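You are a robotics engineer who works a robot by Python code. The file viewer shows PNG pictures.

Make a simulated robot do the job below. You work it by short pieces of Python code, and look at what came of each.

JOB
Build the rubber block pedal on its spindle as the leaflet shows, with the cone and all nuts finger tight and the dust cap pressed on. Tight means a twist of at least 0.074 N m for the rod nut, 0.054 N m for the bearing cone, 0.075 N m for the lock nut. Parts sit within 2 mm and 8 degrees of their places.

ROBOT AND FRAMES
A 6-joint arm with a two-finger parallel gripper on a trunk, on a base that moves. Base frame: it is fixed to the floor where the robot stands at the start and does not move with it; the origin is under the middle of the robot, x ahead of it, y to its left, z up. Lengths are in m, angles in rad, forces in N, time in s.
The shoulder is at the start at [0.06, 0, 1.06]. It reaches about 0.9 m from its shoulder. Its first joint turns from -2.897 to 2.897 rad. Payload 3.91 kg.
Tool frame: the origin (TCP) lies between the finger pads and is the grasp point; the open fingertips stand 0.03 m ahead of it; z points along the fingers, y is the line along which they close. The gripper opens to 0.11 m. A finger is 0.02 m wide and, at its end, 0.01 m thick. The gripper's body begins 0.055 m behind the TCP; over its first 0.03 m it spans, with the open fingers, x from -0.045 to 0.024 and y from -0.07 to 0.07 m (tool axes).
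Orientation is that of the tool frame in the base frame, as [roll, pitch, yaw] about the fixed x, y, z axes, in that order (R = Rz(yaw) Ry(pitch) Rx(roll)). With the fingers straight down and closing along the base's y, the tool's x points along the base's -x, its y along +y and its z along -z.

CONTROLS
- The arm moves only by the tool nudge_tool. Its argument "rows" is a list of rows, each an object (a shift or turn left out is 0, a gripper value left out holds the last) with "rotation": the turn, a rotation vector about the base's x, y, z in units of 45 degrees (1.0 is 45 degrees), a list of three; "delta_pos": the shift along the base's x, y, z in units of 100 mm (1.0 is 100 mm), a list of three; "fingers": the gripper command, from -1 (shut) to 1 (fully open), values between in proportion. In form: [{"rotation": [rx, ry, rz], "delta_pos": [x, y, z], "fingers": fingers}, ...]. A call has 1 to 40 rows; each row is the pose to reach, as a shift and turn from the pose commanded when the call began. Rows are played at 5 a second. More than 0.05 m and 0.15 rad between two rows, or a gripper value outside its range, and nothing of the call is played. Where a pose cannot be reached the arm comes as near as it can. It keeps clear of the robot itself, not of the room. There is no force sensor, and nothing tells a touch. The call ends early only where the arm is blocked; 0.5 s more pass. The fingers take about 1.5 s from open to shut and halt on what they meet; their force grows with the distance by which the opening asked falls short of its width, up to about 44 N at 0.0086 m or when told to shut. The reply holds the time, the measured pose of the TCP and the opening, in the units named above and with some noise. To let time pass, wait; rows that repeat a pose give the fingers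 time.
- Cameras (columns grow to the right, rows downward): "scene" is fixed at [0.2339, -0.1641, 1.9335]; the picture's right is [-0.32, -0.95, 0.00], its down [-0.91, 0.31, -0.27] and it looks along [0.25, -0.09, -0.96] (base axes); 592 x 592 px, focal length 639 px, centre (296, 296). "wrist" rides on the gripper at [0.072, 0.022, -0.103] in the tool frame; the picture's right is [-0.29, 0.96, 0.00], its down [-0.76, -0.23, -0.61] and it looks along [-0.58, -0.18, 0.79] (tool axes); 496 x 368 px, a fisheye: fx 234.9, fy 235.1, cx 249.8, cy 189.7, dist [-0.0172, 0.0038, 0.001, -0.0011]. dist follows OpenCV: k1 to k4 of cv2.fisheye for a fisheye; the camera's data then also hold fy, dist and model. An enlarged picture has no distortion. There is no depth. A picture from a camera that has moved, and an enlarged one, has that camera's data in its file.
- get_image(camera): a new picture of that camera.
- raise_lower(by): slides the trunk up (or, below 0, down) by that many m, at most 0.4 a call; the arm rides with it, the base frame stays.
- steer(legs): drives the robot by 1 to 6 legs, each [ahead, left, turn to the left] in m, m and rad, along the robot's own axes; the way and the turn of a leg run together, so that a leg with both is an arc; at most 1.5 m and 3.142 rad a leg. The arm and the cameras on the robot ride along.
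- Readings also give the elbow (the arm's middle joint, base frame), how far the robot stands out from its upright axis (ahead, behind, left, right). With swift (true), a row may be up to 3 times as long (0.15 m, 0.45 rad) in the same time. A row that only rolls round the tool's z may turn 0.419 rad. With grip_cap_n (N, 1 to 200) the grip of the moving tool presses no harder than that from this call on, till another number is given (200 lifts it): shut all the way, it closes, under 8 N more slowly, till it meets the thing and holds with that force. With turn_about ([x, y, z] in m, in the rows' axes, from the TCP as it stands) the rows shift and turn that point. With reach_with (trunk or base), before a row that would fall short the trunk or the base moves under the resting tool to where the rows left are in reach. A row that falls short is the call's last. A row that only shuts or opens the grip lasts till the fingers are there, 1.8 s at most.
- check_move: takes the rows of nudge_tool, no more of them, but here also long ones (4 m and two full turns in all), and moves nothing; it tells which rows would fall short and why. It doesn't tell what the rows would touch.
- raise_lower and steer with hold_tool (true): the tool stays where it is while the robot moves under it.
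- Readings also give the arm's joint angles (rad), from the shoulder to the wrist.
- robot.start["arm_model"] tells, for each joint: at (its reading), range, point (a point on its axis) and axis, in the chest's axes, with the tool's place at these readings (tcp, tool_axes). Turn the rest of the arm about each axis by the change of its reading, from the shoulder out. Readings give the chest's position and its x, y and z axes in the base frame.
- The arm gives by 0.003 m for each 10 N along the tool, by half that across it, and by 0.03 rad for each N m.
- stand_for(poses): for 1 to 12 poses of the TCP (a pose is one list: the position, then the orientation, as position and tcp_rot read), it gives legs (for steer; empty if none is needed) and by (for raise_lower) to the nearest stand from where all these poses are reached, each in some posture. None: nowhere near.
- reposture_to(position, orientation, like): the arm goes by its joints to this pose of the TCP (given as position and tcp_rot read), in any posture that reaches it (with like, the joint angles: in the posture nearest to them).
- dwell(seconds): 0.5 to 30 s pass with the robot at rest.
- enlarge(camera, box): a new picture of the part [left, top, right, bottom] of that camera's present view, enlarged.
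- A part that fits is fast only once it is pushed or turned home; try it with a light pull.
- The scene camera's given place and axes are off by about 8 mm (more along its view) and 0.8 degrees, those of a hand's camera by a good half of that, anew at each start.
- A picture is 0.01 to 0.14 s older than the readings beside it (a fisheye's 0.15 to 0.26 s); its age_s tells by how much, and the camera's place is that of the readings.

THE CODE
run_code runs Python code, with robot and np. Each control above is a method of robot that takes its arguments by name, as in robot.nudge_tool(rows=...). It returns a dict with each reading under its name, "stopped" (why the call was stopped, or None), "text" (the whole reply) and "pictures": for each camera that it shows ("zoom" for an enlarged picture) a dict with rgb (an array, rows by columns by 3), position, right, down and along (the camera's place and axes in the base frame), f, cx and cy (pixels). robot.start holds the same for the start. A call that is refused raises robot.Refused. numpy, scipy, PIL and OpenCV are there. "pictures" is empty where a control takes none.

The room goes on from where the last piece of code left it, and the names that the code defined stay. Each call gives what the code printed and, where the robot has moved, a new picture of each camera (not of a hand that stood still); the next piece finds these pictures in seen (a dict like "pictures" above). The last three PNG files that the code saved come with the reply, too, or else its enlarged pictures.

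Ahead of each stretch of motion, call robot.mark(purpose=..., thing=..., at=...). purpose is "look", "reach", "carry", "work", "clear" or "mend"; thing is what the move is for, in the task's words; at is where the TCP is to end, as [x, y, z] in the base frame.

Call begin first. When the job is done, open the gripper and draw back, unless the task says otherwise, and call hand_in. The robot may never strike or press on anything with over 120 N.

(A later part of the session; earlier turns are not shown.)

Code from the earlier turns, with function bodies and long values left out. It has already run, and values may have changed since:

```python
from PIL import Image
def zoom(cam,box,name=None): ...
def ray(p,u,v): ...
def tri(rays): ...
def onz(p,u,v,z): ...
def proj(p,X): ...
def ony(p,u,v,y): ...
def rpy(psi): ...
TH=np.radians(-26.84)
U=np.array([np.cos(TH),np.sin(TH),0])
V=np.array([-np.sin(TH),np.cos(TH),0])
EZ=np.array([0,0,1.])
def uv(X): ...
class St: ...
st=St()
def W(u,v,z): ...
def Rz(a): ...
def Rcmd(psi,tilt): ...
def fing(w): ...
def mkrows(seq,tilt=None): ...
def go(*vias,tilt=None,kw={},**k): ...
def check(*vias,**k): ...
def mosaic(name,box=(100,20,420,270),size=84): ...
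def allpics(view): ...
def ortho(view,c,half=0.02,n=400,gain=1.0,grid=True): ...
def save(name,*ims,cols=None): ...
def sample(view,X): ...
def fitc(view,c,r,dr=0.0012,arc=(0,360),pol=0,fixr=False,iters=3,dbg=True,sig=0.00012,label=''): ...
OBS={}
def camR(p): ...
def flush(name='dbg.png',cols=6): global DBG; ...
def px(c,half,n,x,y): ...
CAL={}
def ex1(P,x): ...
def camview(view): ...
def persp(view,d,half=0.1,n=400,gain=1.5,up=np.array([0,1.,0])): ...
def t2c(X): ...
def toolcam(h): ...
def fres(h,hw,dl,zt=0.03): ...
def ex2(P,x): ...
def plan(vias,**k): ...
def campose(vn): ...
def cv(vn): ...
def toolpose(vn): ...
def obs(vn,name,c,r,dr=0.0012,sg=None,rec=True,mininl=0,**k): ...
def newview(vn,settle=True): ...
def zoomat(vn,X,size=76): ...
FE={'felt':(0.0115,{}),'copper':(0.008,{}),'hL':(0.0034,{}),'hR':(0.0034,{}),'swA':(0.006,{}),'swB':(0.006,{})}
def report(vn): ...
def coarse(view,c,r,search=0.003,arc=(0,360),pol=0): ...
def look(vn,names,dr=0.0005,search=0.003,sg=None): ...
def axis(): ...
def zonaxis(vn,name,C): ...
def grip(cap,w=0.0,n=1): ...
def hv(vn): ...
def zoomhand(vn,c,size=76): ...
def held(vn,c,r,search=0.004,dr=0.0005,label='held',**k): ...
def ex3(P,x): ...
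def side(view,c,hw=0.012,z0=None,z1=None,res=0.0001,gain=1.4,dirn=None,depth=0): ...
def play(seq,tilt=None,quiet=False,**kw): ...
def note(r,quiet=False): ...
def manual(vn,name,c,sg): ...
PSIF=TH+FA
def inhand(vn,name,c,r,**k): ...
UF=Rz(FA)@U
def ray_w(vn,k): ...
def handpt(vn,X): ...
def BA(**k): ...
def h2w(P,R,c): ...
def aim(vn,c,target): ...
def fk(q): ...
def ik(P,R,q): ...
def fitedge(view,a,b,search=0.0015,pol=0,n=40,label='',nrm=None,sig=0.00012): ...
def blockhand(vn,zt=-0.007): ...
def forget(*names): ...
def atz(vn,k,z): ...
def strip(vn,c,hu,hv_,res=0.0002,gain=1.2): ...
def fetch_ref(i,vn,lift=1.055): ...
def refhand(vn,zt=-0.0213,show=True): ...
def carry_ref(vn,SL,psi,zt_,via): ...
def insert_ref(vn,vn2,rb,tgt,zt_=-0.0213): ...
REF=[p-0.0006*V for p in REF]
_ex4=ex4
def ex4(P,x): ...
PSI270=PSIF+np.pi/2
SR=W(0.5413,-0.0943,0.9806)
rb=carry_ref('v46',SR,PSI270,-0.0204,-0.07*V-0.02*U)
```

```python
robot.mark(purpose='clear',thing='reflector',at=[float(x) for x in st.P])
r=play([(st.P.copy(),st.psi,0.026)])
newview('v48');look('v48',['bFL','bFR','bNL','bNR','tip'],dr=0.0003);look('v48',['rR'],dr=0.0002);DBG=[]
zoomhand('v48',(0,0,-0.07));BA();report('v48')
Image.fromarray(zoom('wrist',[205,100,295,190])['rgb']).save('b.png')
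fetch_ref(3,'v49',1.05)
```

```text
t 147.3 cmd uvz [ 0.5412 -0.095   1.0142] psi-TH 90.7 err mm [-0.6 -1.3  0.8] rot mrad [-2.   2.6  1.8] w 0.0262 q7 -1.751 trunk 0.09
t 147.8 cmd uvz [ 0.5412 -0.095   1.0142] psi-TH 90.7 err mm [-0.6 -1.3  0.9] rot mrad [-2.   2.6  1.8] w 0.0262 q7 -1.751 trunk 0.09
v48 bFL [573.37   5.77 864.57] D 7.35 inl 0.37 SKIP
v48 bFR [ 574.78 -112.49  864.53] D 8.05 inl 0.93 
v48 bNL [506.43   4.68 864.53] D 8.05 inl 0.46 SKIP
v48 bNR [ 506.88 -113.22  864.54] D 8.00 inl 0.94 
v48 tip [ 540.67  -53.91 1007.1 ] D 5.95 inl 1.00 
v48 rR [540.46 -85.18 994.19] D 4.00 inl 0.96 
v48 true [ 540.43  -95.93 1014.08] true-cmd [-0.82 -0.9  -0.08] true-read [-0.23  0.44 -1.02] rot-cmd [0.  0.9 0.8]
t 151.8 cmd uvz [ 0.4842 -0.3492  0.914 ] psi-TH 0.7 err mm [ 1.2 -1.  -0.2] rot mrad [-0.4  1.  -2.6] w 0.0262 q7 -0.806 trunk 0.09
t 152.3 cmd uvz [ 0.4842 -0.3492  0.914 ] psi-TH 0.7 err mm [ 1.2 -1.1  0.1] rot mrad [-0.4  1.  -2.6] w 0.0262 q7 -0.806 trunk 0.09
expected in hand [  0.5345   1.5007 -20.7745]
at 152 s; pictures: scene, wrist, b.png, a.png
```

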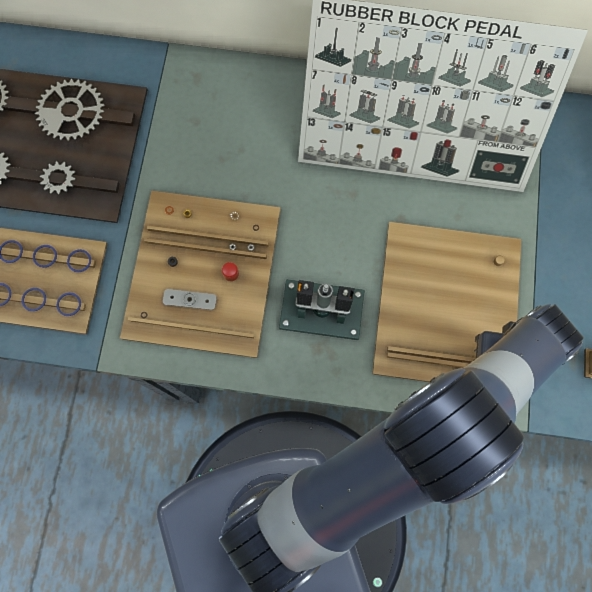

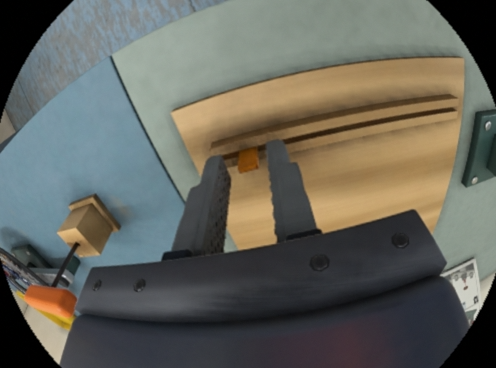

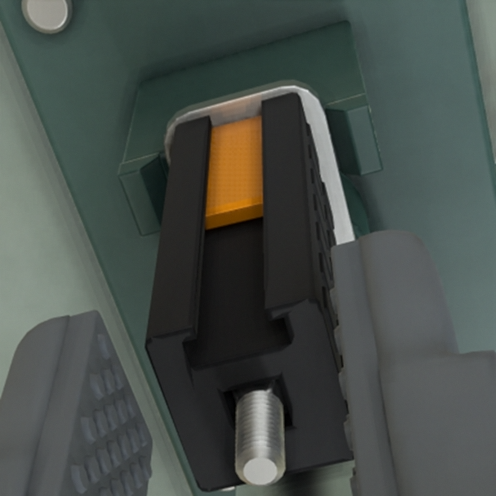

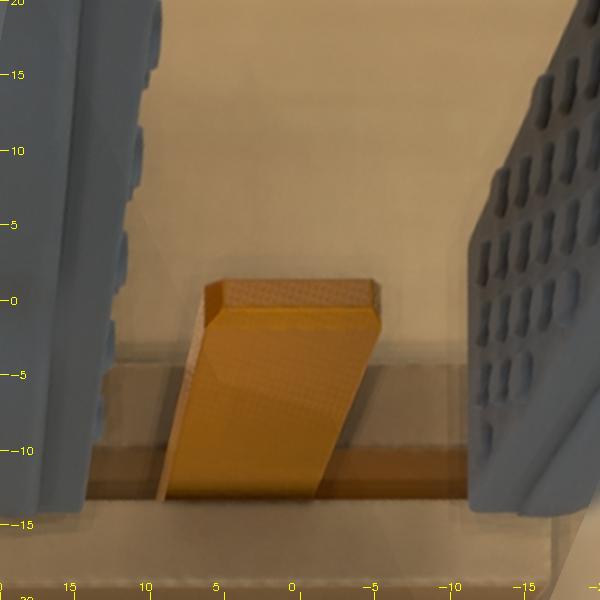

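```python
SR=W(0.54105,-0.09425,0.9806)
rb=carry_ref('v50',SR,PSI270,-0.0208,-0.08*V-0.02*U)
```

```text
t 153.8 cmd uvz [ 0.4842 -0.3492  0.914 ] psi-TH 0.7 err mm [-0.1  0.2  0.2] rot mrad [ 1.6  3.  -2.6] w 0.0114 q7 -0.808 trunk 0.09
t 157.8 cmd uvz [ 0.5411 -0.0943  1.0466] psi-TH 90.7 err mm [ 0.3 -1.5  1.1] rot mrad [ 2.  -1.6  1.8] w 0.0113 q7 -1.754 trunk 0.09
t 158.3 cmd uvz [ 0.5411 -0.0943  1.0466] psi-TH 90.7 err mm [ 0.4 -1.5  1.1] rot mrad [ 2.  -1.6  1.8] w 0.0113 q7 -1.754 trunk 0.09
v50 bFL [573.55   4.24 864.57] D 7.90 inl 0.48 SKIP
v50 bFR [ 574.88 -113.59  864.53] D 8.03 inl 0.90 
v50 bNL [505.77   3.48 864.53] D 7.83 inl 0.84 
v50 bNR [ 507.08 -114.42  864.54] D 7.98 inl 0.93 
v50 true [ 540.19  -95.31 1046.98] true-cmd [-0.86 -1.06  0.38] true-read [-1.27  0.44 -0.72] rot-cmd [ 4.3 -0.7 -0.5]
bottom edge mid [ -1.51  -0.5  -56.4 ] turn 0.03 deg inl 0.65
at 158 s; pictures: scene, wrist, dbg.png, a.png, b.png
```

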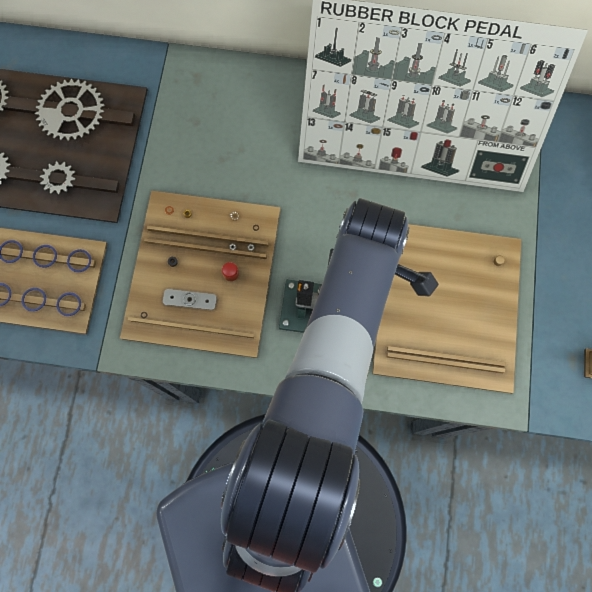

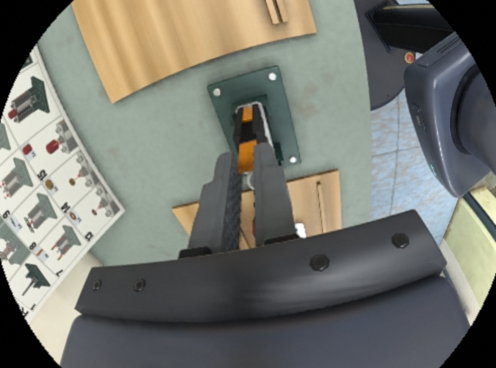

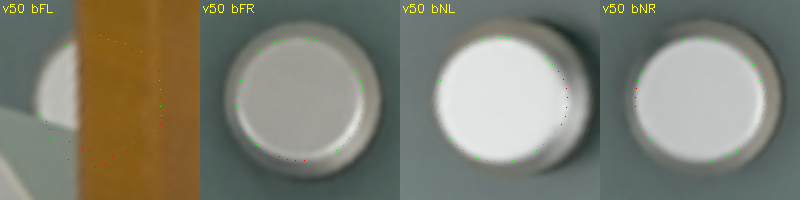

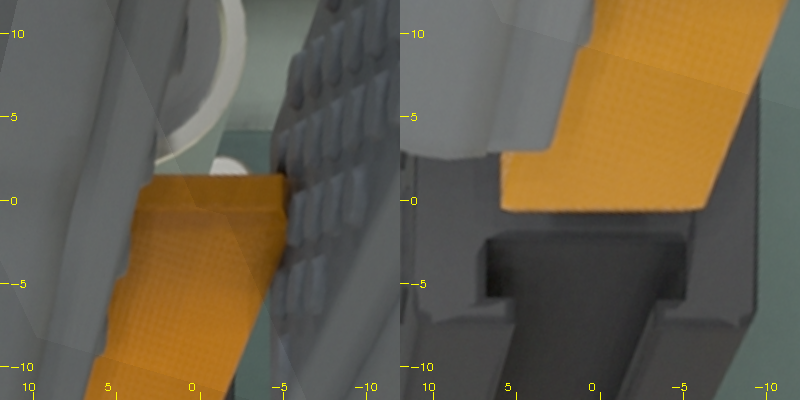

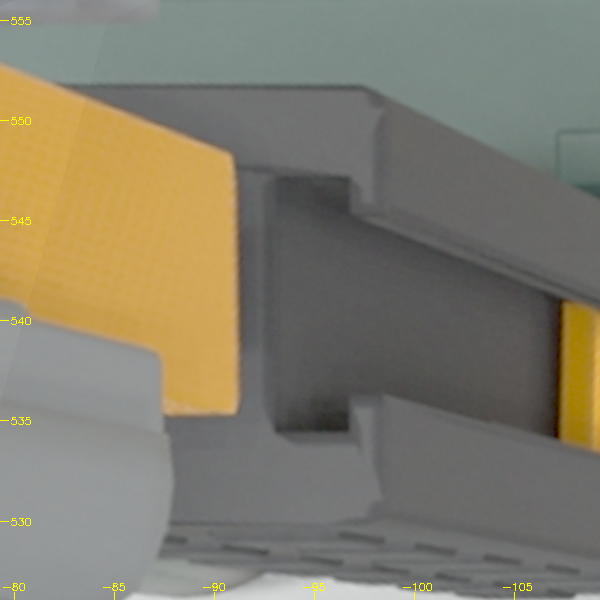

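```python
insert_ref('v50','v51',(0.00025,-0.0001,-0.0564),W(0.54085,-0.09485,0.9806),zt_=-0.0208)
```

```text
t 160.6 cmd uvz [ 0.5416 -0.0943  1.0146] psi-TH 90.7 err mm [-0.5 -0.7 -0.3] rot mrad [ 2.  -1.6  1.8] w 0.0113 q7 -1.754 trunk 0.09
t 161.1 cmd uvz [ 0.5416 -0.0943  1.0146] psi-TH 90.7 err mm [-0.4 -0.8 -0.1] rot mrad [ 2.  -1.6  1.8] w 0.0113 q7 -1.754 trunk 0.09
at 161 s; pictures: scene, wrist, a.png, b.png
```

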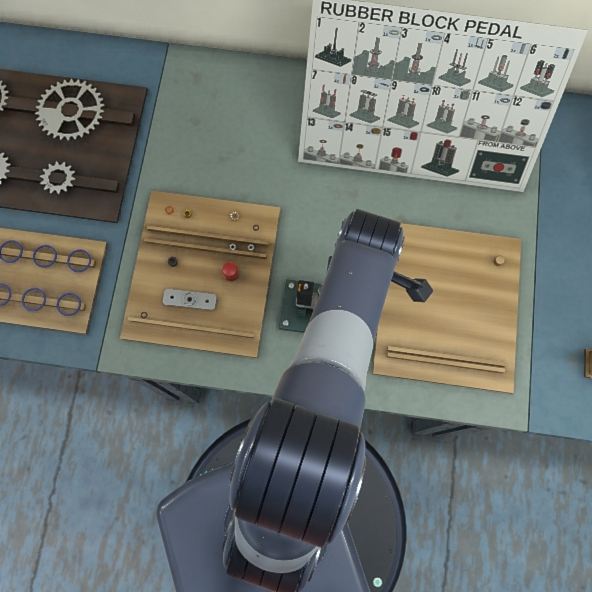

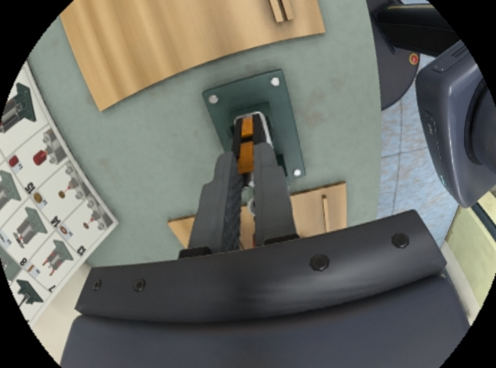

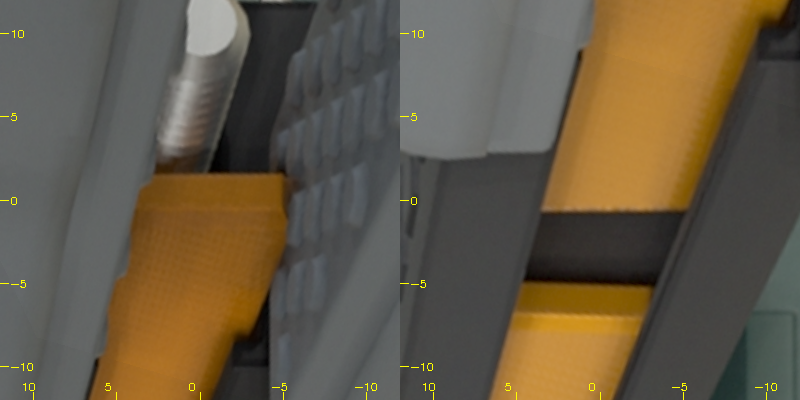

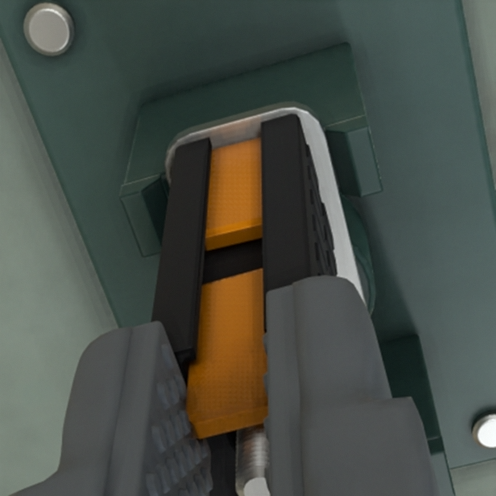

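```python
robot.mark(purpose='clear',thing='reflector',at=[float(x) for x in st.P])
r=play([(st.P.copy(),st.psi,0.026)])
forget('rL','rR')
newview('v52');look('v52',['bFR','bNR','tip'],dr=0.0003);look('v52',['rR'],dr=0.0002);DBG=[]
zoomhand('v52',(0,0,-0.07));BA();report('v52')
Image.fromarray(zoom('wrist',[205,100,295,190])['rgb']).save('b.png')
hL,hR=CAL['pts']['hL'],CAL['pts']['hR'];pc=(hL+hR)/2;d=uv(hL-hR);psiO=TH+np.arctan2(-d[0],d[1])+np.pi/2;print(uv(pc),np.degrees(psiO-TH))
robot.mark(purpose='reach',thing='outer plate',at=[float(pc[0]),float(pc[1]),0.889])
top=st.P.copy();top[2]=1.062
r=go((top,None,None),(np.r_[pc[:2]-0.03*V[:2],1.055],psiO,0.042),(np.r_[pc[:2],0.97],None,None),(np.r_[pc[:2],0.908],None,None),rad=[0.015,0.06,0.03])
newview('v53');look('v53',['hL','hR'],dr=0.0003);zoomat('v53',pc);zoomat('v53',CAL['pts']['swB']);zoomat('v53',W(0.578,0.113,0.87))
BA();off=report('v53');flush()
print(handpt('v53',CAL['pts']['hL'])*1000,handpt('v53',CAL['pts']['hR'])*1000)
save('a.png',ortho(cv('v53'),uv(pc),0.05,700,gain=1.0))
```

```text
t 161.6 cmd uvz [ 0.5416 -0.0943  1.0146] psi-TH 90.7 err mm [-0.1 -0.7 -0.4] rot mrad [ 2.  -1.6  1.8] w 0.026 q7 -1.752 trunk 0.09
t 162.1 cmd uvz [ 0.5416 -0.0943  1.0146] psi-TH 90.7 err mm [-0.1 -0.7 -0.4] rot mrad [ 2.  -1.6  1.8] w 0.026 q7 -1.752 trunk 0.09
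v52 bFR [ 576.28 -112.1   864.47] D 8.06 inl 0.91 
v52 bNR [ 508.34 -112.88  864.48] D 8.02 inl 1.00 
v52 tip [ 541.87  -53.31 1007.05] D 5.95 inl 1.00 
v52 rR [541.73 -84.72 994.19] D 4.00 inl 0.98 
v52 true [ 541.01  -95.05 1013.84] true-cmd [-0.55 -0.77 -0.78] true-read [-0.49 -0.11 -0.36] rot-cmd [ 4.  -0.8 -0.9]
[0.5219 0.1774 0.8649] 91.96259425159131
t 165.1 cmd uvz [0.5219 0.1774 0.908 ] psi-TH 92.0 err mm [-0.4  0.4  0.6] rot mrad [-0.9 -3.6 -5. ] w 0.0419 q7 -1.052 trunk 0.09
t 165.6 cmd uvz [0.5219 0.1774 0.908 ] psi-TH 92.0 err mm [-0.4  0.1  0.7] rot mrad [-0.9 -3.6 -5. ] w 0.0419 q7 -1.054 trunk 0.09
v53 hL [521.8  209.55 864.94] D 6.72 inl 1.00 
v53 hR [524.03 147.31 864.93] D 6.74 inl 1.00 
v53 true [520.61 177.67 908.21] true-cmd [-1.3   0.22  0.21] true-read [-0.89  0.08 -0.49] rot-cmd [ 1.6 -1.3 -5.7]
[ 30.6757  -1.1208 -43.2477] [-31.2676  -1.4714 -43.1668]
at 166 s; pictures: scene, wrist, b.png, dbg.png, a.png
```

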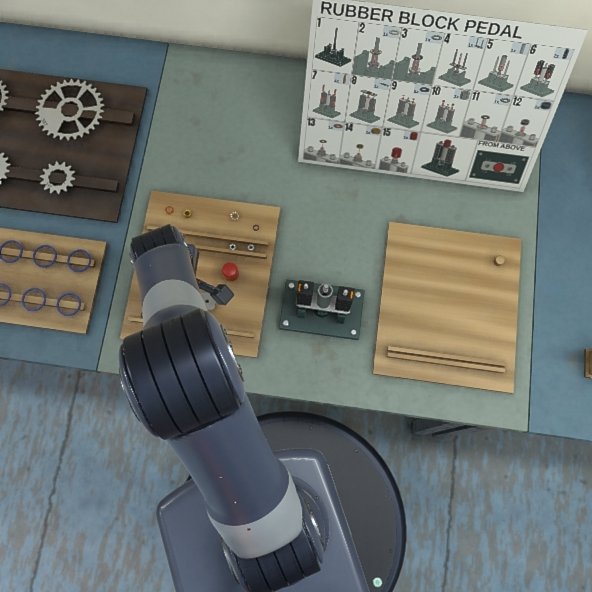

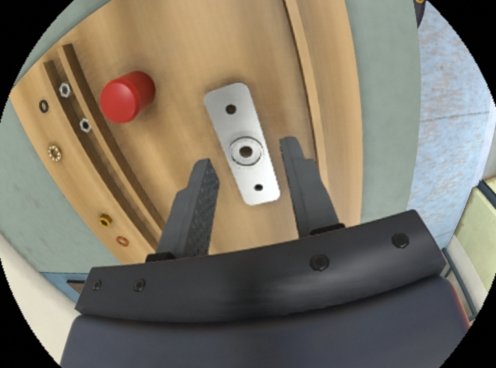

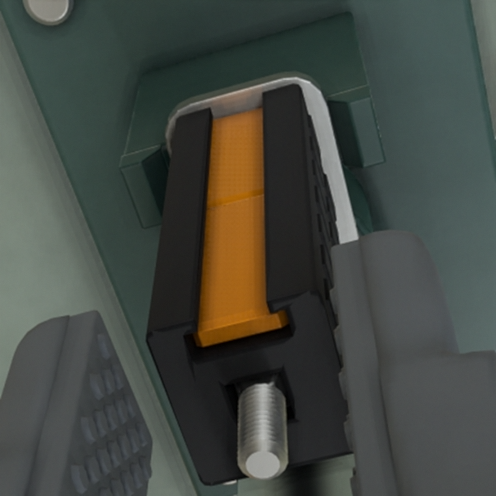

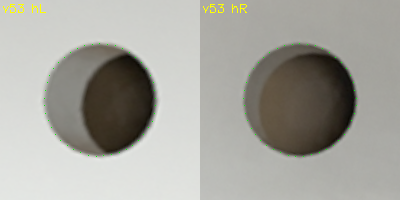

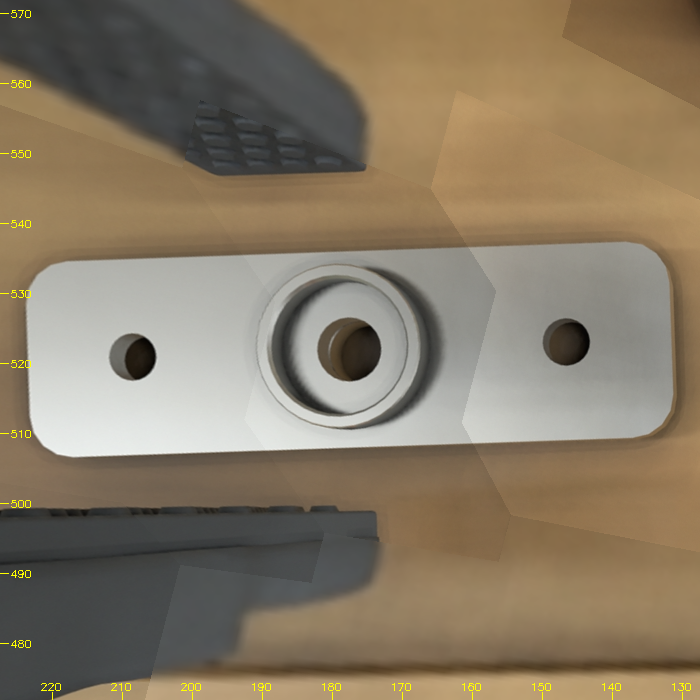

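```python
pc=(CAL['pts']['hL']+CAL['pts']['hR'])/2
t=aim('v53',(0,0,-0.0245),pc)
r=go((t,psiO+0.005,None),vmax=0.008,ramp=1.5)
r=grip(15)
TIP=CAL['pts']['tip'].copy()
robot.mark(purpose='carry',thing='outer plate',at=[float(TIP[0]),float(TIP[1]),1.008])
r=go((st.P+0.10*EZ,None,None),(np.r_[TIP[:2]+0.10*V[:2],1.062],PSI270,None),(np.r_[TIP[:2],1.06],None,None),(np.r_[TIP[:2],1.0445],None,None),rad=[0.05,0.04,0.008],vmax=0.038)
for k in ['hL','hR']: FE.pop(k)
newview('v54');look('v54',['bFL','bFR','bNL','bNR'],dr=0.0003)
rays={'N':inhand('v54','N',(-0.031,0,-0.0245),0.0033,dr=0.0003,search=0.002),'F':inhand('v54','F',(0.031,0,-0.0245),0.0033,dr=0.0003,search=0.002),'C':inhand('v54','C',(0,0,-0.0245),0.0045,dr=0.0003,search=0.002)}
BA();off=report('v54');flush()
Image.fromarray(zoom('wrist',[170,70,330,230])['rgb']).save('b.png')
```

```text
t 166.8 cmd uvz [0.5232 0.1772 0.8893] psi-TH 92.2 err mm [0.  0.4 0.6] rot mrad [-1.  -0.6 -0. ] w 0.0419 q7 -1.065 trunk 0.09
t 168.4 cmd uvz [0.5232 0.1772 0.8893] psi-TH 92.2 err mm [0.2 0.  0.9] rot mrad [1.  0.6 3. ] w 0.0277 q7 -1.072 trunk 0.09
t 171.2 cmd uvz [ 0.5407 -0.0538  1.0445] psi-TH 90.7 err mm [ 1.1 -1.4 -1.1] rot mrad [-2.   0.6  4.8] w 0.0277 q7 -1.648 trunk 0.09
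t 171.7 cmd uvz [ 0.5407 -0.0538  1.0445] psi-TH 90.7 err mm [ 0.4 -1.   0. ] rot mrad [-2.  -0.6  4.8] w 0.0277 q7 -1.646 trunk 0.09
v54 bFL [575.11   3.9  864.54] D 7.62 inl 0.62 SKIP
v54 bFR [ 574.71 -111.53  864.49] D 7.98 inl 0.89 
v54 bNL [505.34   5.98 864.51] D 7.95 inl 0.81 
v54 bNR [ 506.66 -112.29  864.51] D 7.90 inl 0.86 
N [-30.57   0.13 -24.5 ] D 6.73 inl 0.98
F [ 31.3    0.11 -24.5 ] D 6.70 inl 1.00
C [  0.36   0.11 -24.5 ] D 9.10 inl 1.00
v54 true [ 540.66  -54.24 1043.96] true-cmd [-0.07 -0.44 -0.54] true-read [-0.47  0.54 -0.54] rot-cmd [-0.8 -1.2  4.1]
at 172 s; pictures: scene, wrist, dbg.png, b.png
```

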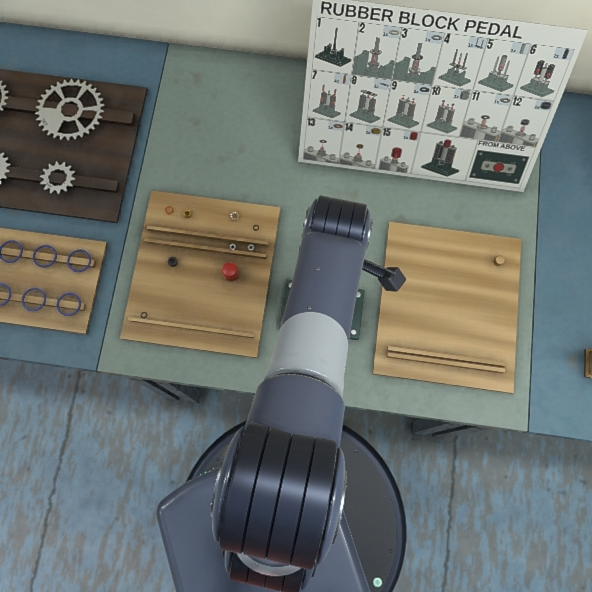

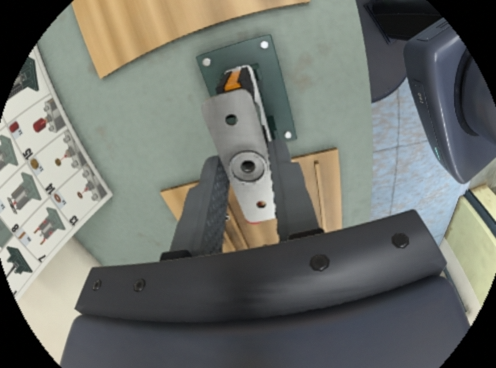

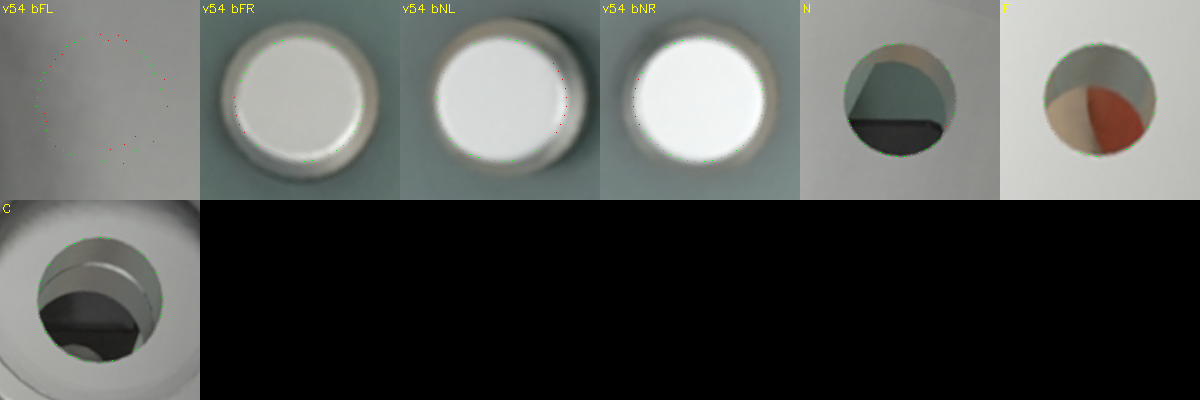

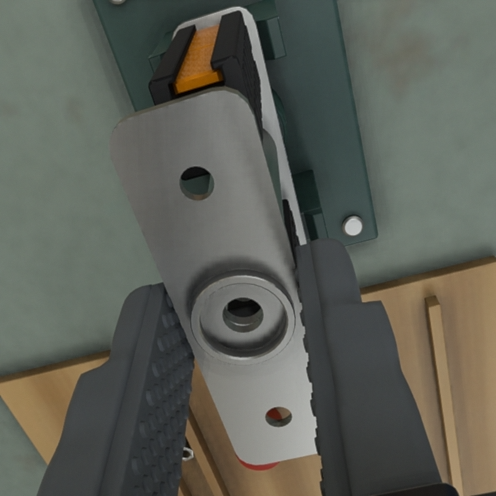

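```python
kL=[k for (vn,k) in OBS if vn=='v44' and k.startswith('rL')][0]
pL=atz('v44',kL,0.99405);pR=atz('v52','rR',0.99405);print(uv(pL)*1000,uv(pR)*1000,uv(CAL['pts']['tip'])*1000)
d=uv(pL-pR);yawR=np.arctan2(-d[0],d[1]);print(np.degrees(yawR))
pch=(0.0005,0.00006,-0.02475)
t=aim('v54',pch,np.r_[TIP[:2],1.0165])
psi=TH+np.pi/2+yawR-0.004
r=go((t,psi,None),(t-0.0165*EZ,None,None),vmax=0.004,rad=0.001,ramp=2)
newview('v55');look('v55',['bFR','bNL','bNR','tip'],dr=0.0003)
rays={'N':inhand('v55','N',(-0.0305,0,-0.02475),0.0033,dr=0.0003,search=0.002),'F':inhand('v55','F',(0.0314,0,-0.02475),0.0033,dr=0.0003,search=0.002)}
BA();off=report('v55');flush()
P,R=toolpose('v55')
for u_ in(-0.0305,0.0005,0.0315): print(uv(h2w(P,R,(u_,0.00006,-0.02475)))*1000)
Image.fromarray(zoom('wrist',[170,70,330,230])['rgb']).save('b.png')
```

```text
[540.9256 -22.7844 994.05  ] [540.6489 -84.9419 994.05  ] [ 540.7102  -53.7705 1007.1271]
-0.2550223401422235
t 173.4 cmd uvz [ 0.5408 -0.0538  1.0253] psi-TH 89.5 err mm [-0.1  1.   0.7] rot mrad [-2.   0.4 -3.3] w 0.0277 q7 -1.616 trunk 0.09
t 173.9 cmd uvz [ 0.5408 -0.0538  1.0253] psi-TH 89.5 err mm [0.  0.9 0.8] rot mrad [-2.   0.4 -3.3] w 0.0277 q7 -1.616 trunk 0.09
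v55 bFR [ 576.55 -112.83  864.52] D 7.93 inl 0.90 
v55 bNL [507.44   4.45 864.54] D 7.91 inl 0.82 
v55 bNR [ 508.71 -113.52  864.55] D 7.87 inl 0.86 
v55 tip [ 542.12  -54.31 1007.13] D 5.92 inl 1.00 
N [-30.52   0.06 -24.75] D 6.74 inl 0.96
F [ 31.51   0.06 -24.75] D 6.72 inl 1.00
v55 true [ 540.5   -53.96 1025.01] true-cmd [-0.34 -0.13 -0.28] true-read [-0.35 -1.06 -1.09] rot-cmd [ 1.  -0.8 -2.5]
[ 540.1248  -84.4353 1000.2273]
[ 540.4638  -53.4372 1000.2575]
[ 540.8029  -22.4391 1000.2877]
at 174 s; pictures: scene, wrist, dbg.png, b.png
```

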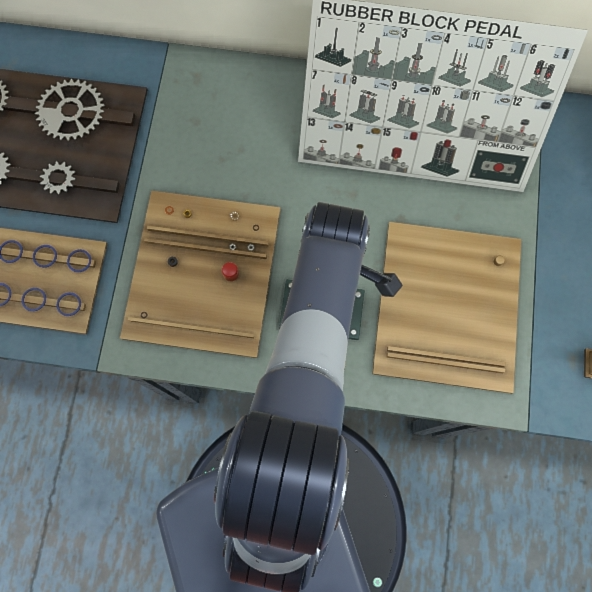

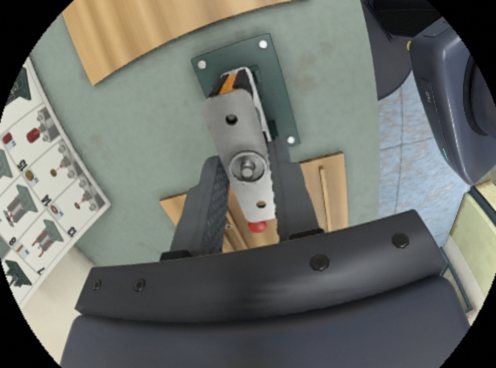

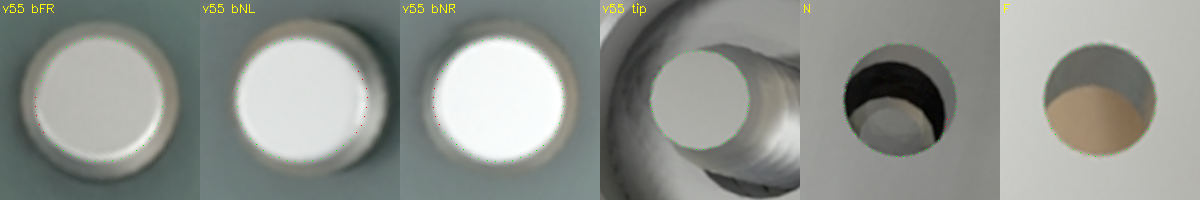

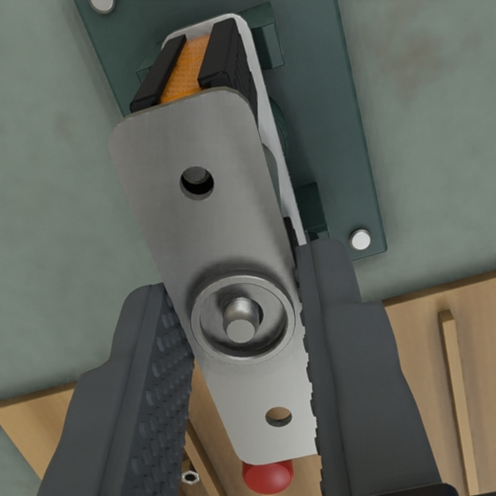

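```python
t=st.P+W(0.0003,-0.0004,-0.001)
r=go((t,st.psi+0.005,None),(t-0.0158*EZ,None,None),vmax=0.003,rad=0.001,ramp=2)
newview('v56');look('v56',['bFR','bNL','bNR','tip'],dr=0.0003);look('v56',['rL','rR'],dr=0.0002)
rays={'N':inhand('v56','N',(-0.0305,0,-0.02475),0.0033,dr=0.0003,search=0.001,arc=(90,270)),'F':inhand('v56','F',(0.0314,0,-0.02475),0.0033,dr=0.0003,search=0.001,arc=(90,270))}
BA();off=report('v56');flush()
P,R=toolpose('v56')
for u_ in(-0.0305,0.0005,0.0315): print(uv(h2w(P,R,(u_,0.00006,-0.02475)))*1000)
Image.fromarray(zoom('wrist',[170,70,330,230])['rgb']).save('b.png')
```

```text
t 175.8 cmd uvz [ 0.5411 -0.0542  1.0085] psi-TH 89.8 err mm [ 0.2 -0.5  1.2] rot mrad [-5.   0.6  1.7] w 0.0277 q7 -1.627 trunk 0.09
t 176.3 cmd uvz [ 0.5411 -0.0542  1.0085] psi-TH 89.8 err mm [ 0.4 -0.3  0.8] rot mrad [-5.   0.6  1.7] w 0.0277 q7 -1.627 trunk 0.09
v56 bFR [ 576.18 -112.29  864.49] D 7.93 inl 0.87 
v56 bNL [507.05   4.65 864.52] D 7.84 inl 0.81 
v56 bNR [ 508.38 -113.09  864.53] D 7.86 inl 0.84 
v56 tip [ 541.46  -53.7  1007.1 ] D 5.89 inl 0.93 
v56 rL [541.7  -23.2  994.03] D 4.00 inl 0.79 
v56 rR [541.4  -84.71 994.19] D 4.00 inl 0.99 
N [-30.61   0.15 -24.75] D 6.59 inl 0.84
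F [ 31.46   0.07 -24.75] D 6.69 inl 0.84
v56 true [ 541.06  -54.64 1008.42] true-cmd [-0.08 -0.41 -0.07] true-read [-0.52 -0.09 -0.88] rot-cmd [ 1.1 -0.5  1.5]
[540.9499 -85.1167 983.6387]
[541.0118 -54.1168 983.6735]
[541.0737 -23.1169 983.7084]
at 176 s; pictures: scene, wrist, dbg.png, b.png
```

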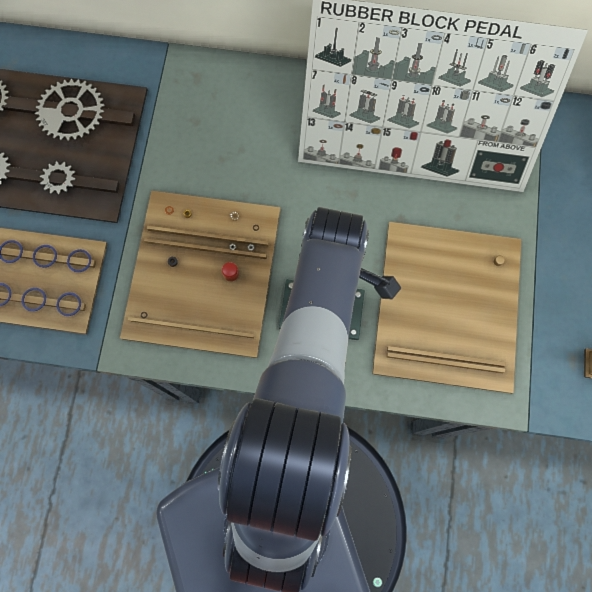

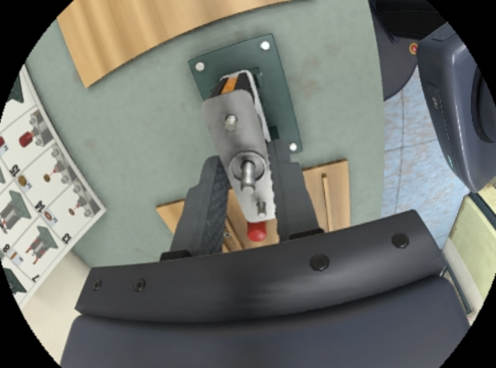

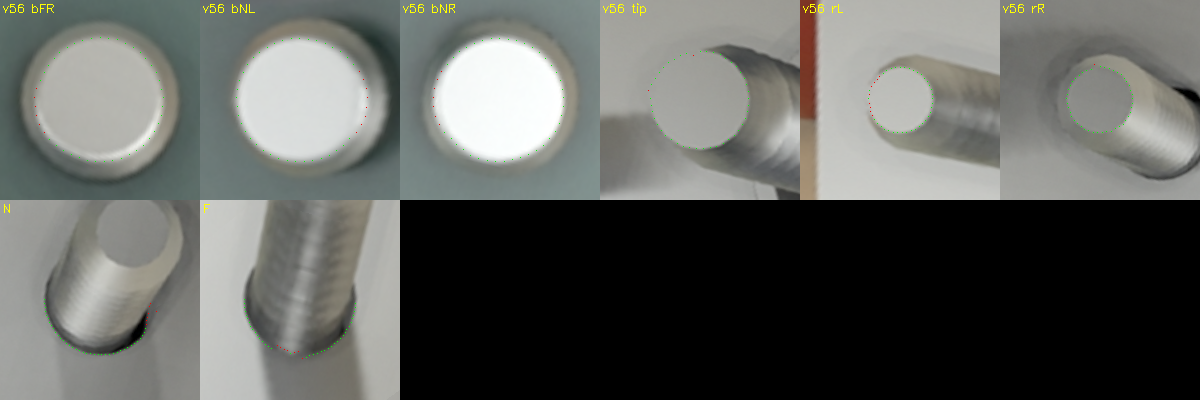

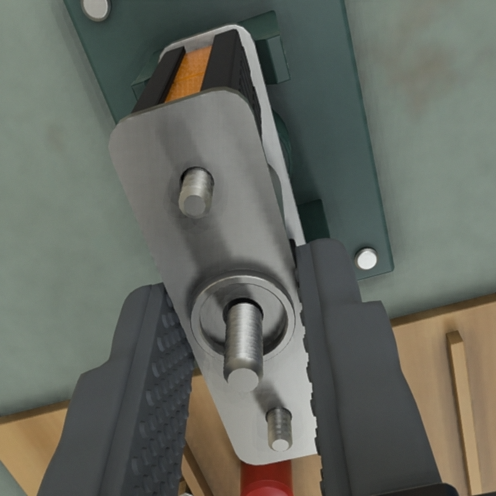

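```python
robot.mark(purpose='clear',thing='outer plate',at=[float(x) for x in st.P])
r=play([(st.P.copy(),st.psi,0.04)])
forget('rL','rR')
newview('v57');look('v57',['bFR','bNL','bNR','tip'],dr=0.0003);look('v57',['rL','rR'],dr=0.0002)
BA();off=report('v57')
rays={'N':inhand('v57','N',(-0.0305,0,-0.02475),0.0033,dr=0.0003,search=0.001,arc=(90,270)),'F':inhand('v57','F',(0.0314,0,-0.02475),0.0033,dr=0.0003,search=0.001,arc=(90,270))}
flush()
for k in ['rL','rR']: print(k,uv(atz('v57',k,0.99405))*1000)
print(uv(CAL['pts']['swB']),uv(CAL['pts']['swA']))
save('a.png',*[ortho(cv(vn),(0.481,0.2517,0.859),0.018,400,gain=1.3) for vn in ['scene','v2','v3b']],*[ortho(cv(vn),(0.478,0.19,0.863),0.018,400,gain=1.3) for vn in ['scene','v2','v53']],cols=3)
```

```text
t 176.9 cmd uvz [ 0.5411 -0.0542  1.0085] psi-TH 89.8 err mm [-0.2  0.9 -0.7] rot mrad [-5.   0.6  1.7] w 0.0396 q7 -1.625 trunk 0.09
t 177.4 cmd uvz [ 0.5411 -0.0542  1.0085] psi-TH 89.8 err mm [-0.1  0.8 -0.7] rot mrad [-5.   0.6  1.7] w 0.0396 q7 -1.627 trunk 0.09
v57 bFR [ 576.2  -112.23  864.5 ] D 7.93 inl 0.88 
v57 bNL [508.95   4.63 864.52] D 8.03 inl 0.47 SKIP
v57 bNR [ 508.37 -113.03  864.53] D 7.86 inl 0.84 
v57 tip [ 541.5   -53.65 1007.11] D 5.89 inl 1.00 
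v57 rL [541.73 -23.13 994.03] D 4.00 inl 0.89 
v57 rR [538.35 -87.97 994.04] D 4.00 inl 0.51 SKIP
v57 true [ 540.45  -54.35 1007.91] true-cmd [-0.69 -0.12 -0.58] true-read [-0.54 -0.95  0.11] rot-cmd [-0.5 -0.3  1.1]
N [-30.7   -0.36 -24.75] D 6.50 inl 0.89
F [ 31.47  -0.45 -24.75] D 6.73 inl 0.87
rL [541.0046 -23.2025 994.05  ]
Traceback (most recent call last):
  File "code81", line 9, in <module>
    for k in ['rL','rR']: print(k,uv(atz('v57',k,0.99405))*1000)
                                     ~~~^^^^^^^^^^^^^^^^^
  File "code62", line 15, in atz
    p,d=ray_w(vn,k);return p+d*(z-p[2])/d[2]
        ~~~~~^^^^^^
  File "code45", line 13, in ray_w
    p,R=campose(vn);return p,R@OBS[(vn,k)][0]
                               ~~~^^^^^^^^
KeyError: ('v57', 'rR')
at 177 s; pictures: scene, wrist, dbg.png
```

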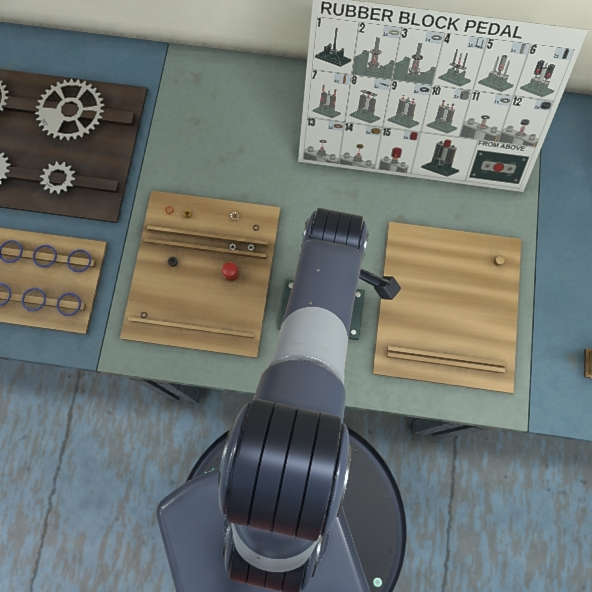

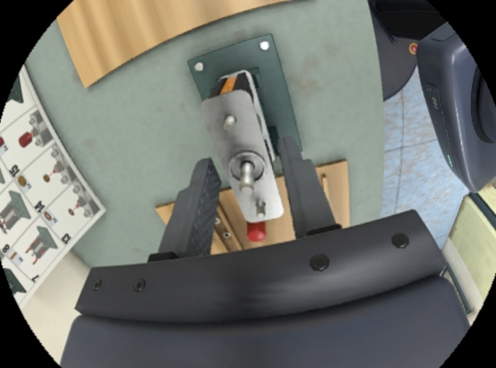

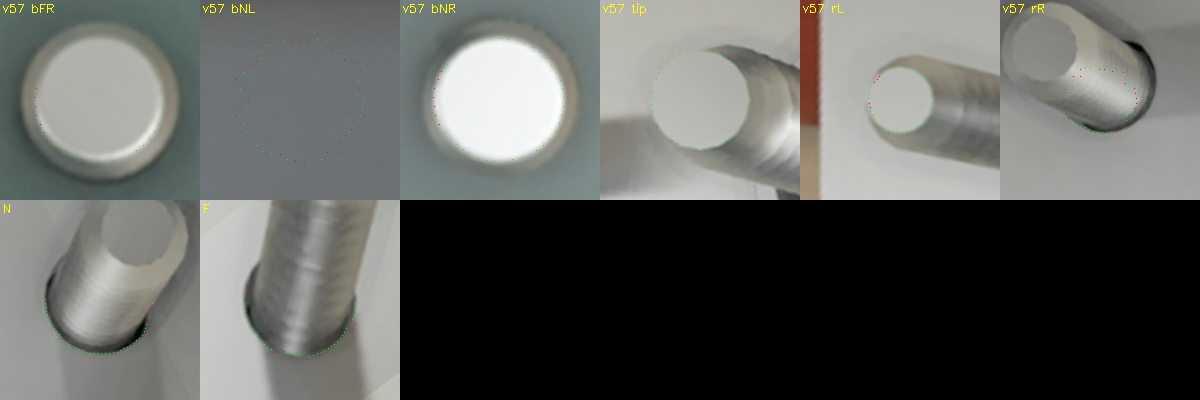

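```python
obs('v57','rR',(0.5414,-0.0847,0.99419),0.002,dr=0.0002,fixr=True);BA();DBG=[]
for k in ['rL','rR']: print(k,uv(atz('v57',k,0.99405))*1000)
print(uv(CAL['pts']['swB']),uv(CAL['pts']['swA']))
save('a.png',*[ortho(cv(vn),(0.481,0.2517,0.859),0.018,400,gain=1.3) for vn in ['scene','v2','v3b']],*[ortho(cv(vn),(0.478,0.19,0.863),0.018,400,gain=1.3) for vn in ['scene','v2','v53']],cols=3)
save('b.png',*[ortho(cv(vn),(0.632,0.105,0.866),0.035,500,gain=1.3) for vn in ['scene','v2','v3b','v11']],cols=2)
```

```text
v57 rR [541.37 -84.78 994.19] D 4.00 inl 0.44 
rL [541.0046 -23.2025 994.05  ]
rR [541.4019 -84.7301 994.05  ]
[0.4834 0.2517 0.859 ] [0.6728 0.0856 0.8587]
at 177 s; pictures: a.png, b.png
```

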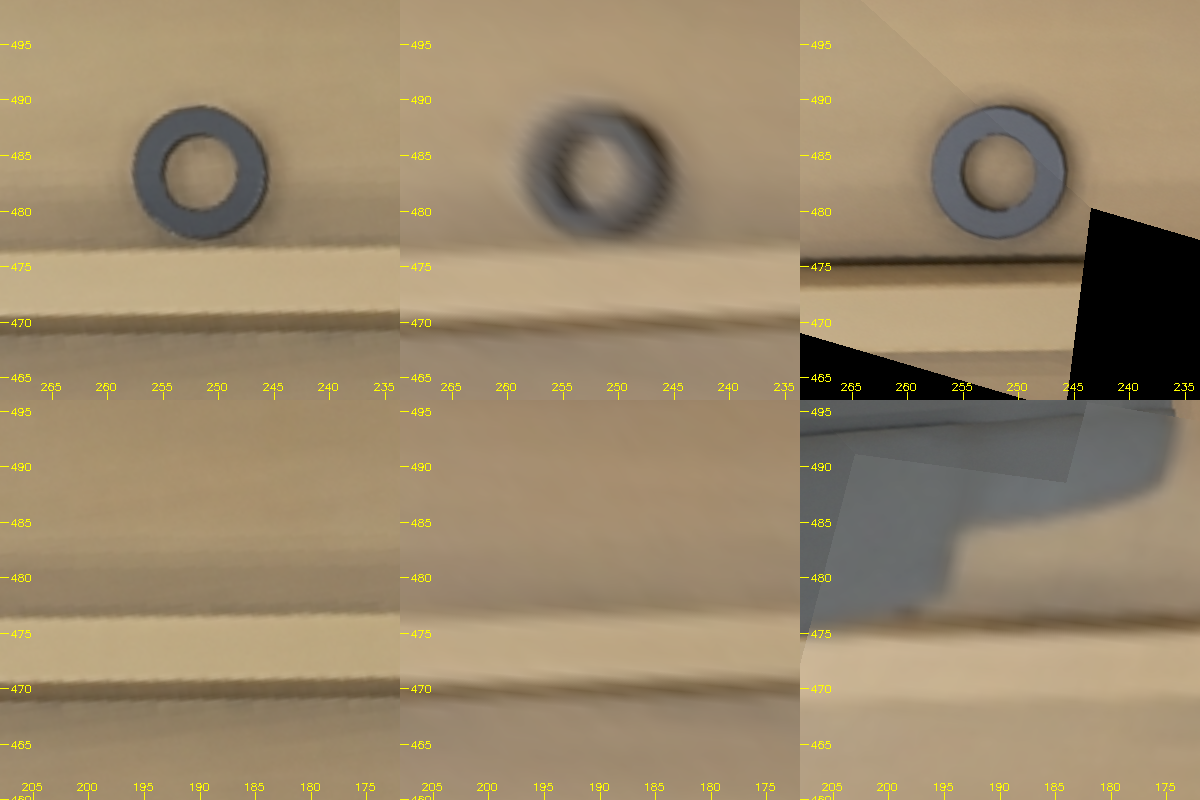

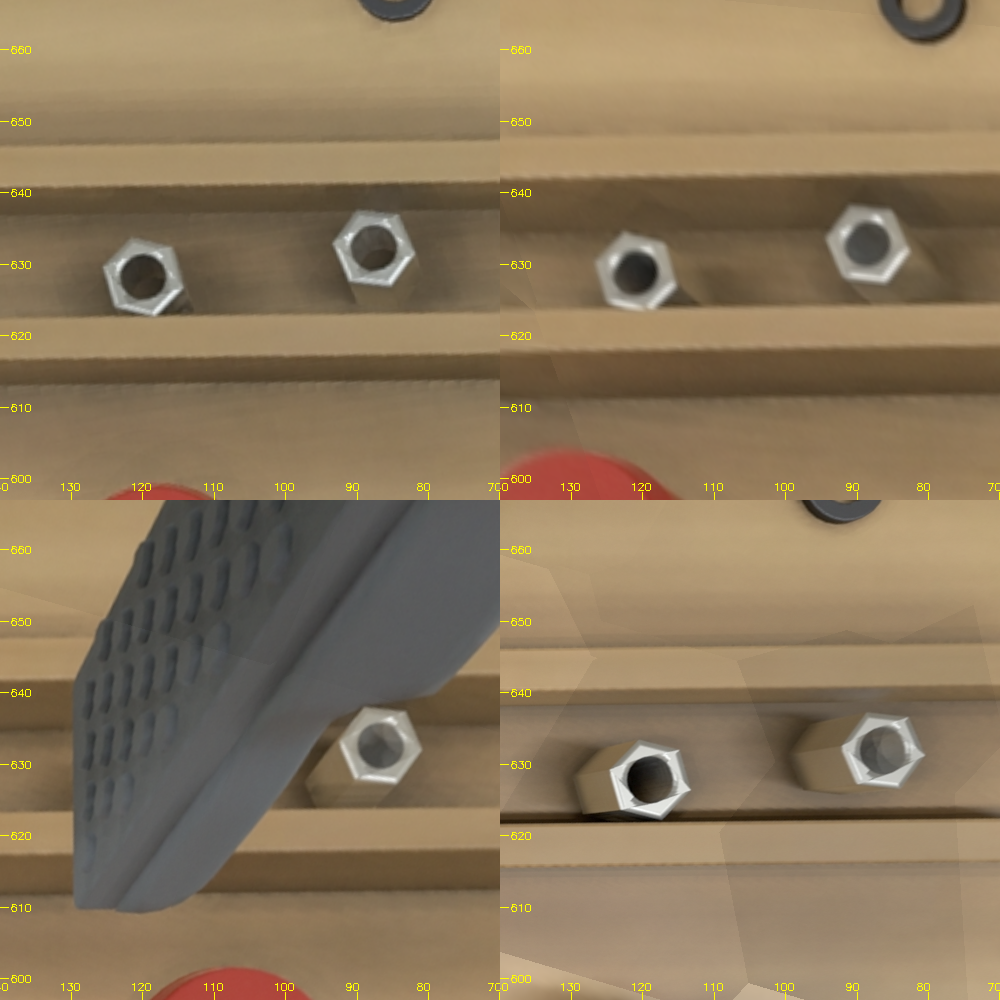

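```python
sw=CAL['pts']['swB'].copy();g=sw+0.0036*UF
robot.mark(purpose='reach',thing='spring washer',at=[float(g[0]),float(g[1]),0.8875])
top=st.P.copy();top[2]=1.058
r=go((top,None,None),(np.r_[g[:2]-0.05*V[:2]+0.01*U[:2],1.04],PSIF+0.2,0.022),(np.r_[g[:2],0.96],PSIF,None),(np.r_[g[:2],0.899],None,None),rad=[0.012,0.06,0.03])
newview('v58');look('v58',['swB'],dr=0.0003);zoomhand('v58',(-0.01,0,-0.04))
FE['cone']=(0.0085,{})
BA();off=report('v58');flush()
print(handpt('v58',CAL['pts']['swB'])*1000)
save('a.png',ortho(cv('v58'),uv(CAL['pts']['swB']),0.018,500,gain=1.3))
```

```text
t 181.3 cmd uvz [0.487  0.2517 0.899 ] psi-TH 0.7 err mm [-0.7  1.3  0.3] rot mrad [-1.6 -2.  -2.6] w 0.0217 q7 0.735 trunk 0.09
t 181.8 cmd uvz [0.487  0.2517 0.899 ] psi-TH 0.7 err mm [-0.7  1.3  0.3] rot mrad [-1.6 -2.  -2.6] w 0.0217 q7 0.735 trunk 0.09
v58 swB [482.73 253.34 859.04] D 12.18 inl 0.56 SKIP
v58 true [484.15 253.66 898.19] true-cmd [-2.88  1.95 -0.81] true-read [-2.19  0.62 -1.11] rot-cmd [ 0.4 -2.7 -1.1]
[ -0.8483  -1.996  -39.1451]
at 182 s; pictures: scene, wrist, dbg.png, a.png
```

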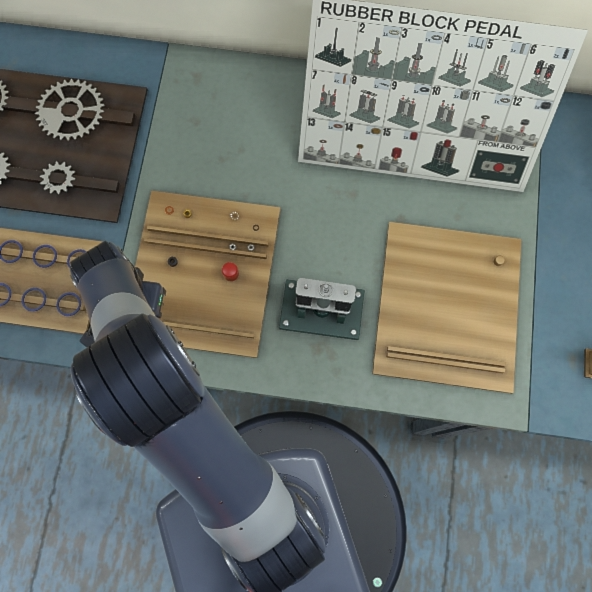

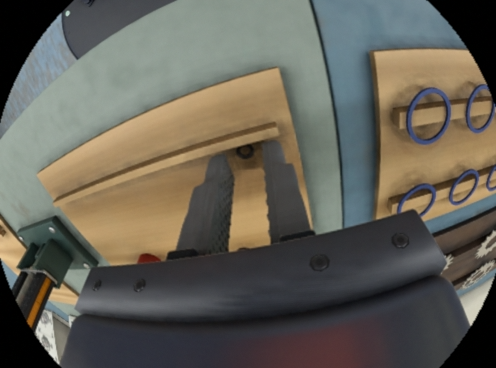

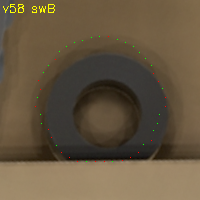

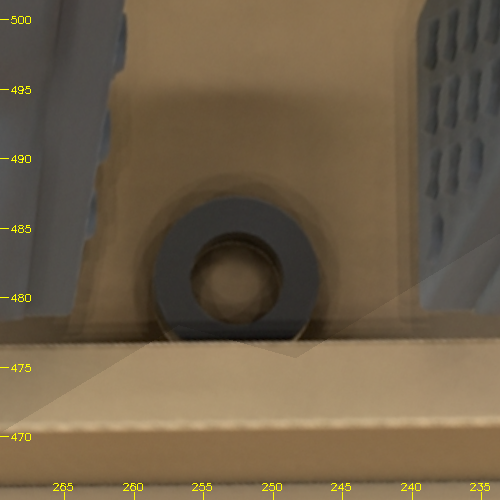

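```python
t=st.P+0.0009*U-0.001*V
t2=t.copy();t2[2]=0.8868
r=go((t-0.002*EZ,None,None),(t2,None,None),vmax=0.005,ramp=1.5,rad=0.001)
newview('v59');zoomhand('v59',(-0.003,0,-0.028))
im0=ortho(hv('v59'),(-0.002,0,-0.0285),0.015,500,gain=1.6)
r=grip(7)
newview('v60');zoomhand('v60',(-0.003,0,-0.028))
save('a.png',im0,ortho(hv('v60'),(-0.002,0,-0.0285),0.015,500,gain=1.6))
```

```text
t 182.8 cmd uvz [0.4879 0.2507 0.8868] psi-TH 0.7 err mm [0.1 0.4 1.7] rot mrad [-1.6 -3.  -2.6] w 0.0217 q7 0.73 trunk 0.09
t 183.3 cmd uvz [0.4879 0.2507 0.8868] psi-TH 0.7 err mm [0.1 0.4 1.7] rot mrad [ 0.6 -3.  -2.6] w 0.0217 q7 0.728 trunk 0.09
t 184.5 cmd uvz [0.4879 0.2507 0.8868] psi-TH 0.7 err mm [-0.2  0.   1.7] rot mrad [-0.4  1.   0.4] w 0.0112 q7 0.724 trunk 0.09
t 185.0 cmd uvz [0.4879 0.2507 0.8868] psi-TH 0.7 err mm [-0.1 -0.1  1.7] rot mrad [-0.4  1.   0.4] w 0.0112 q7 0.724 trunk 0.09
at 185 s; pictures: scene, wrist, a.png
```

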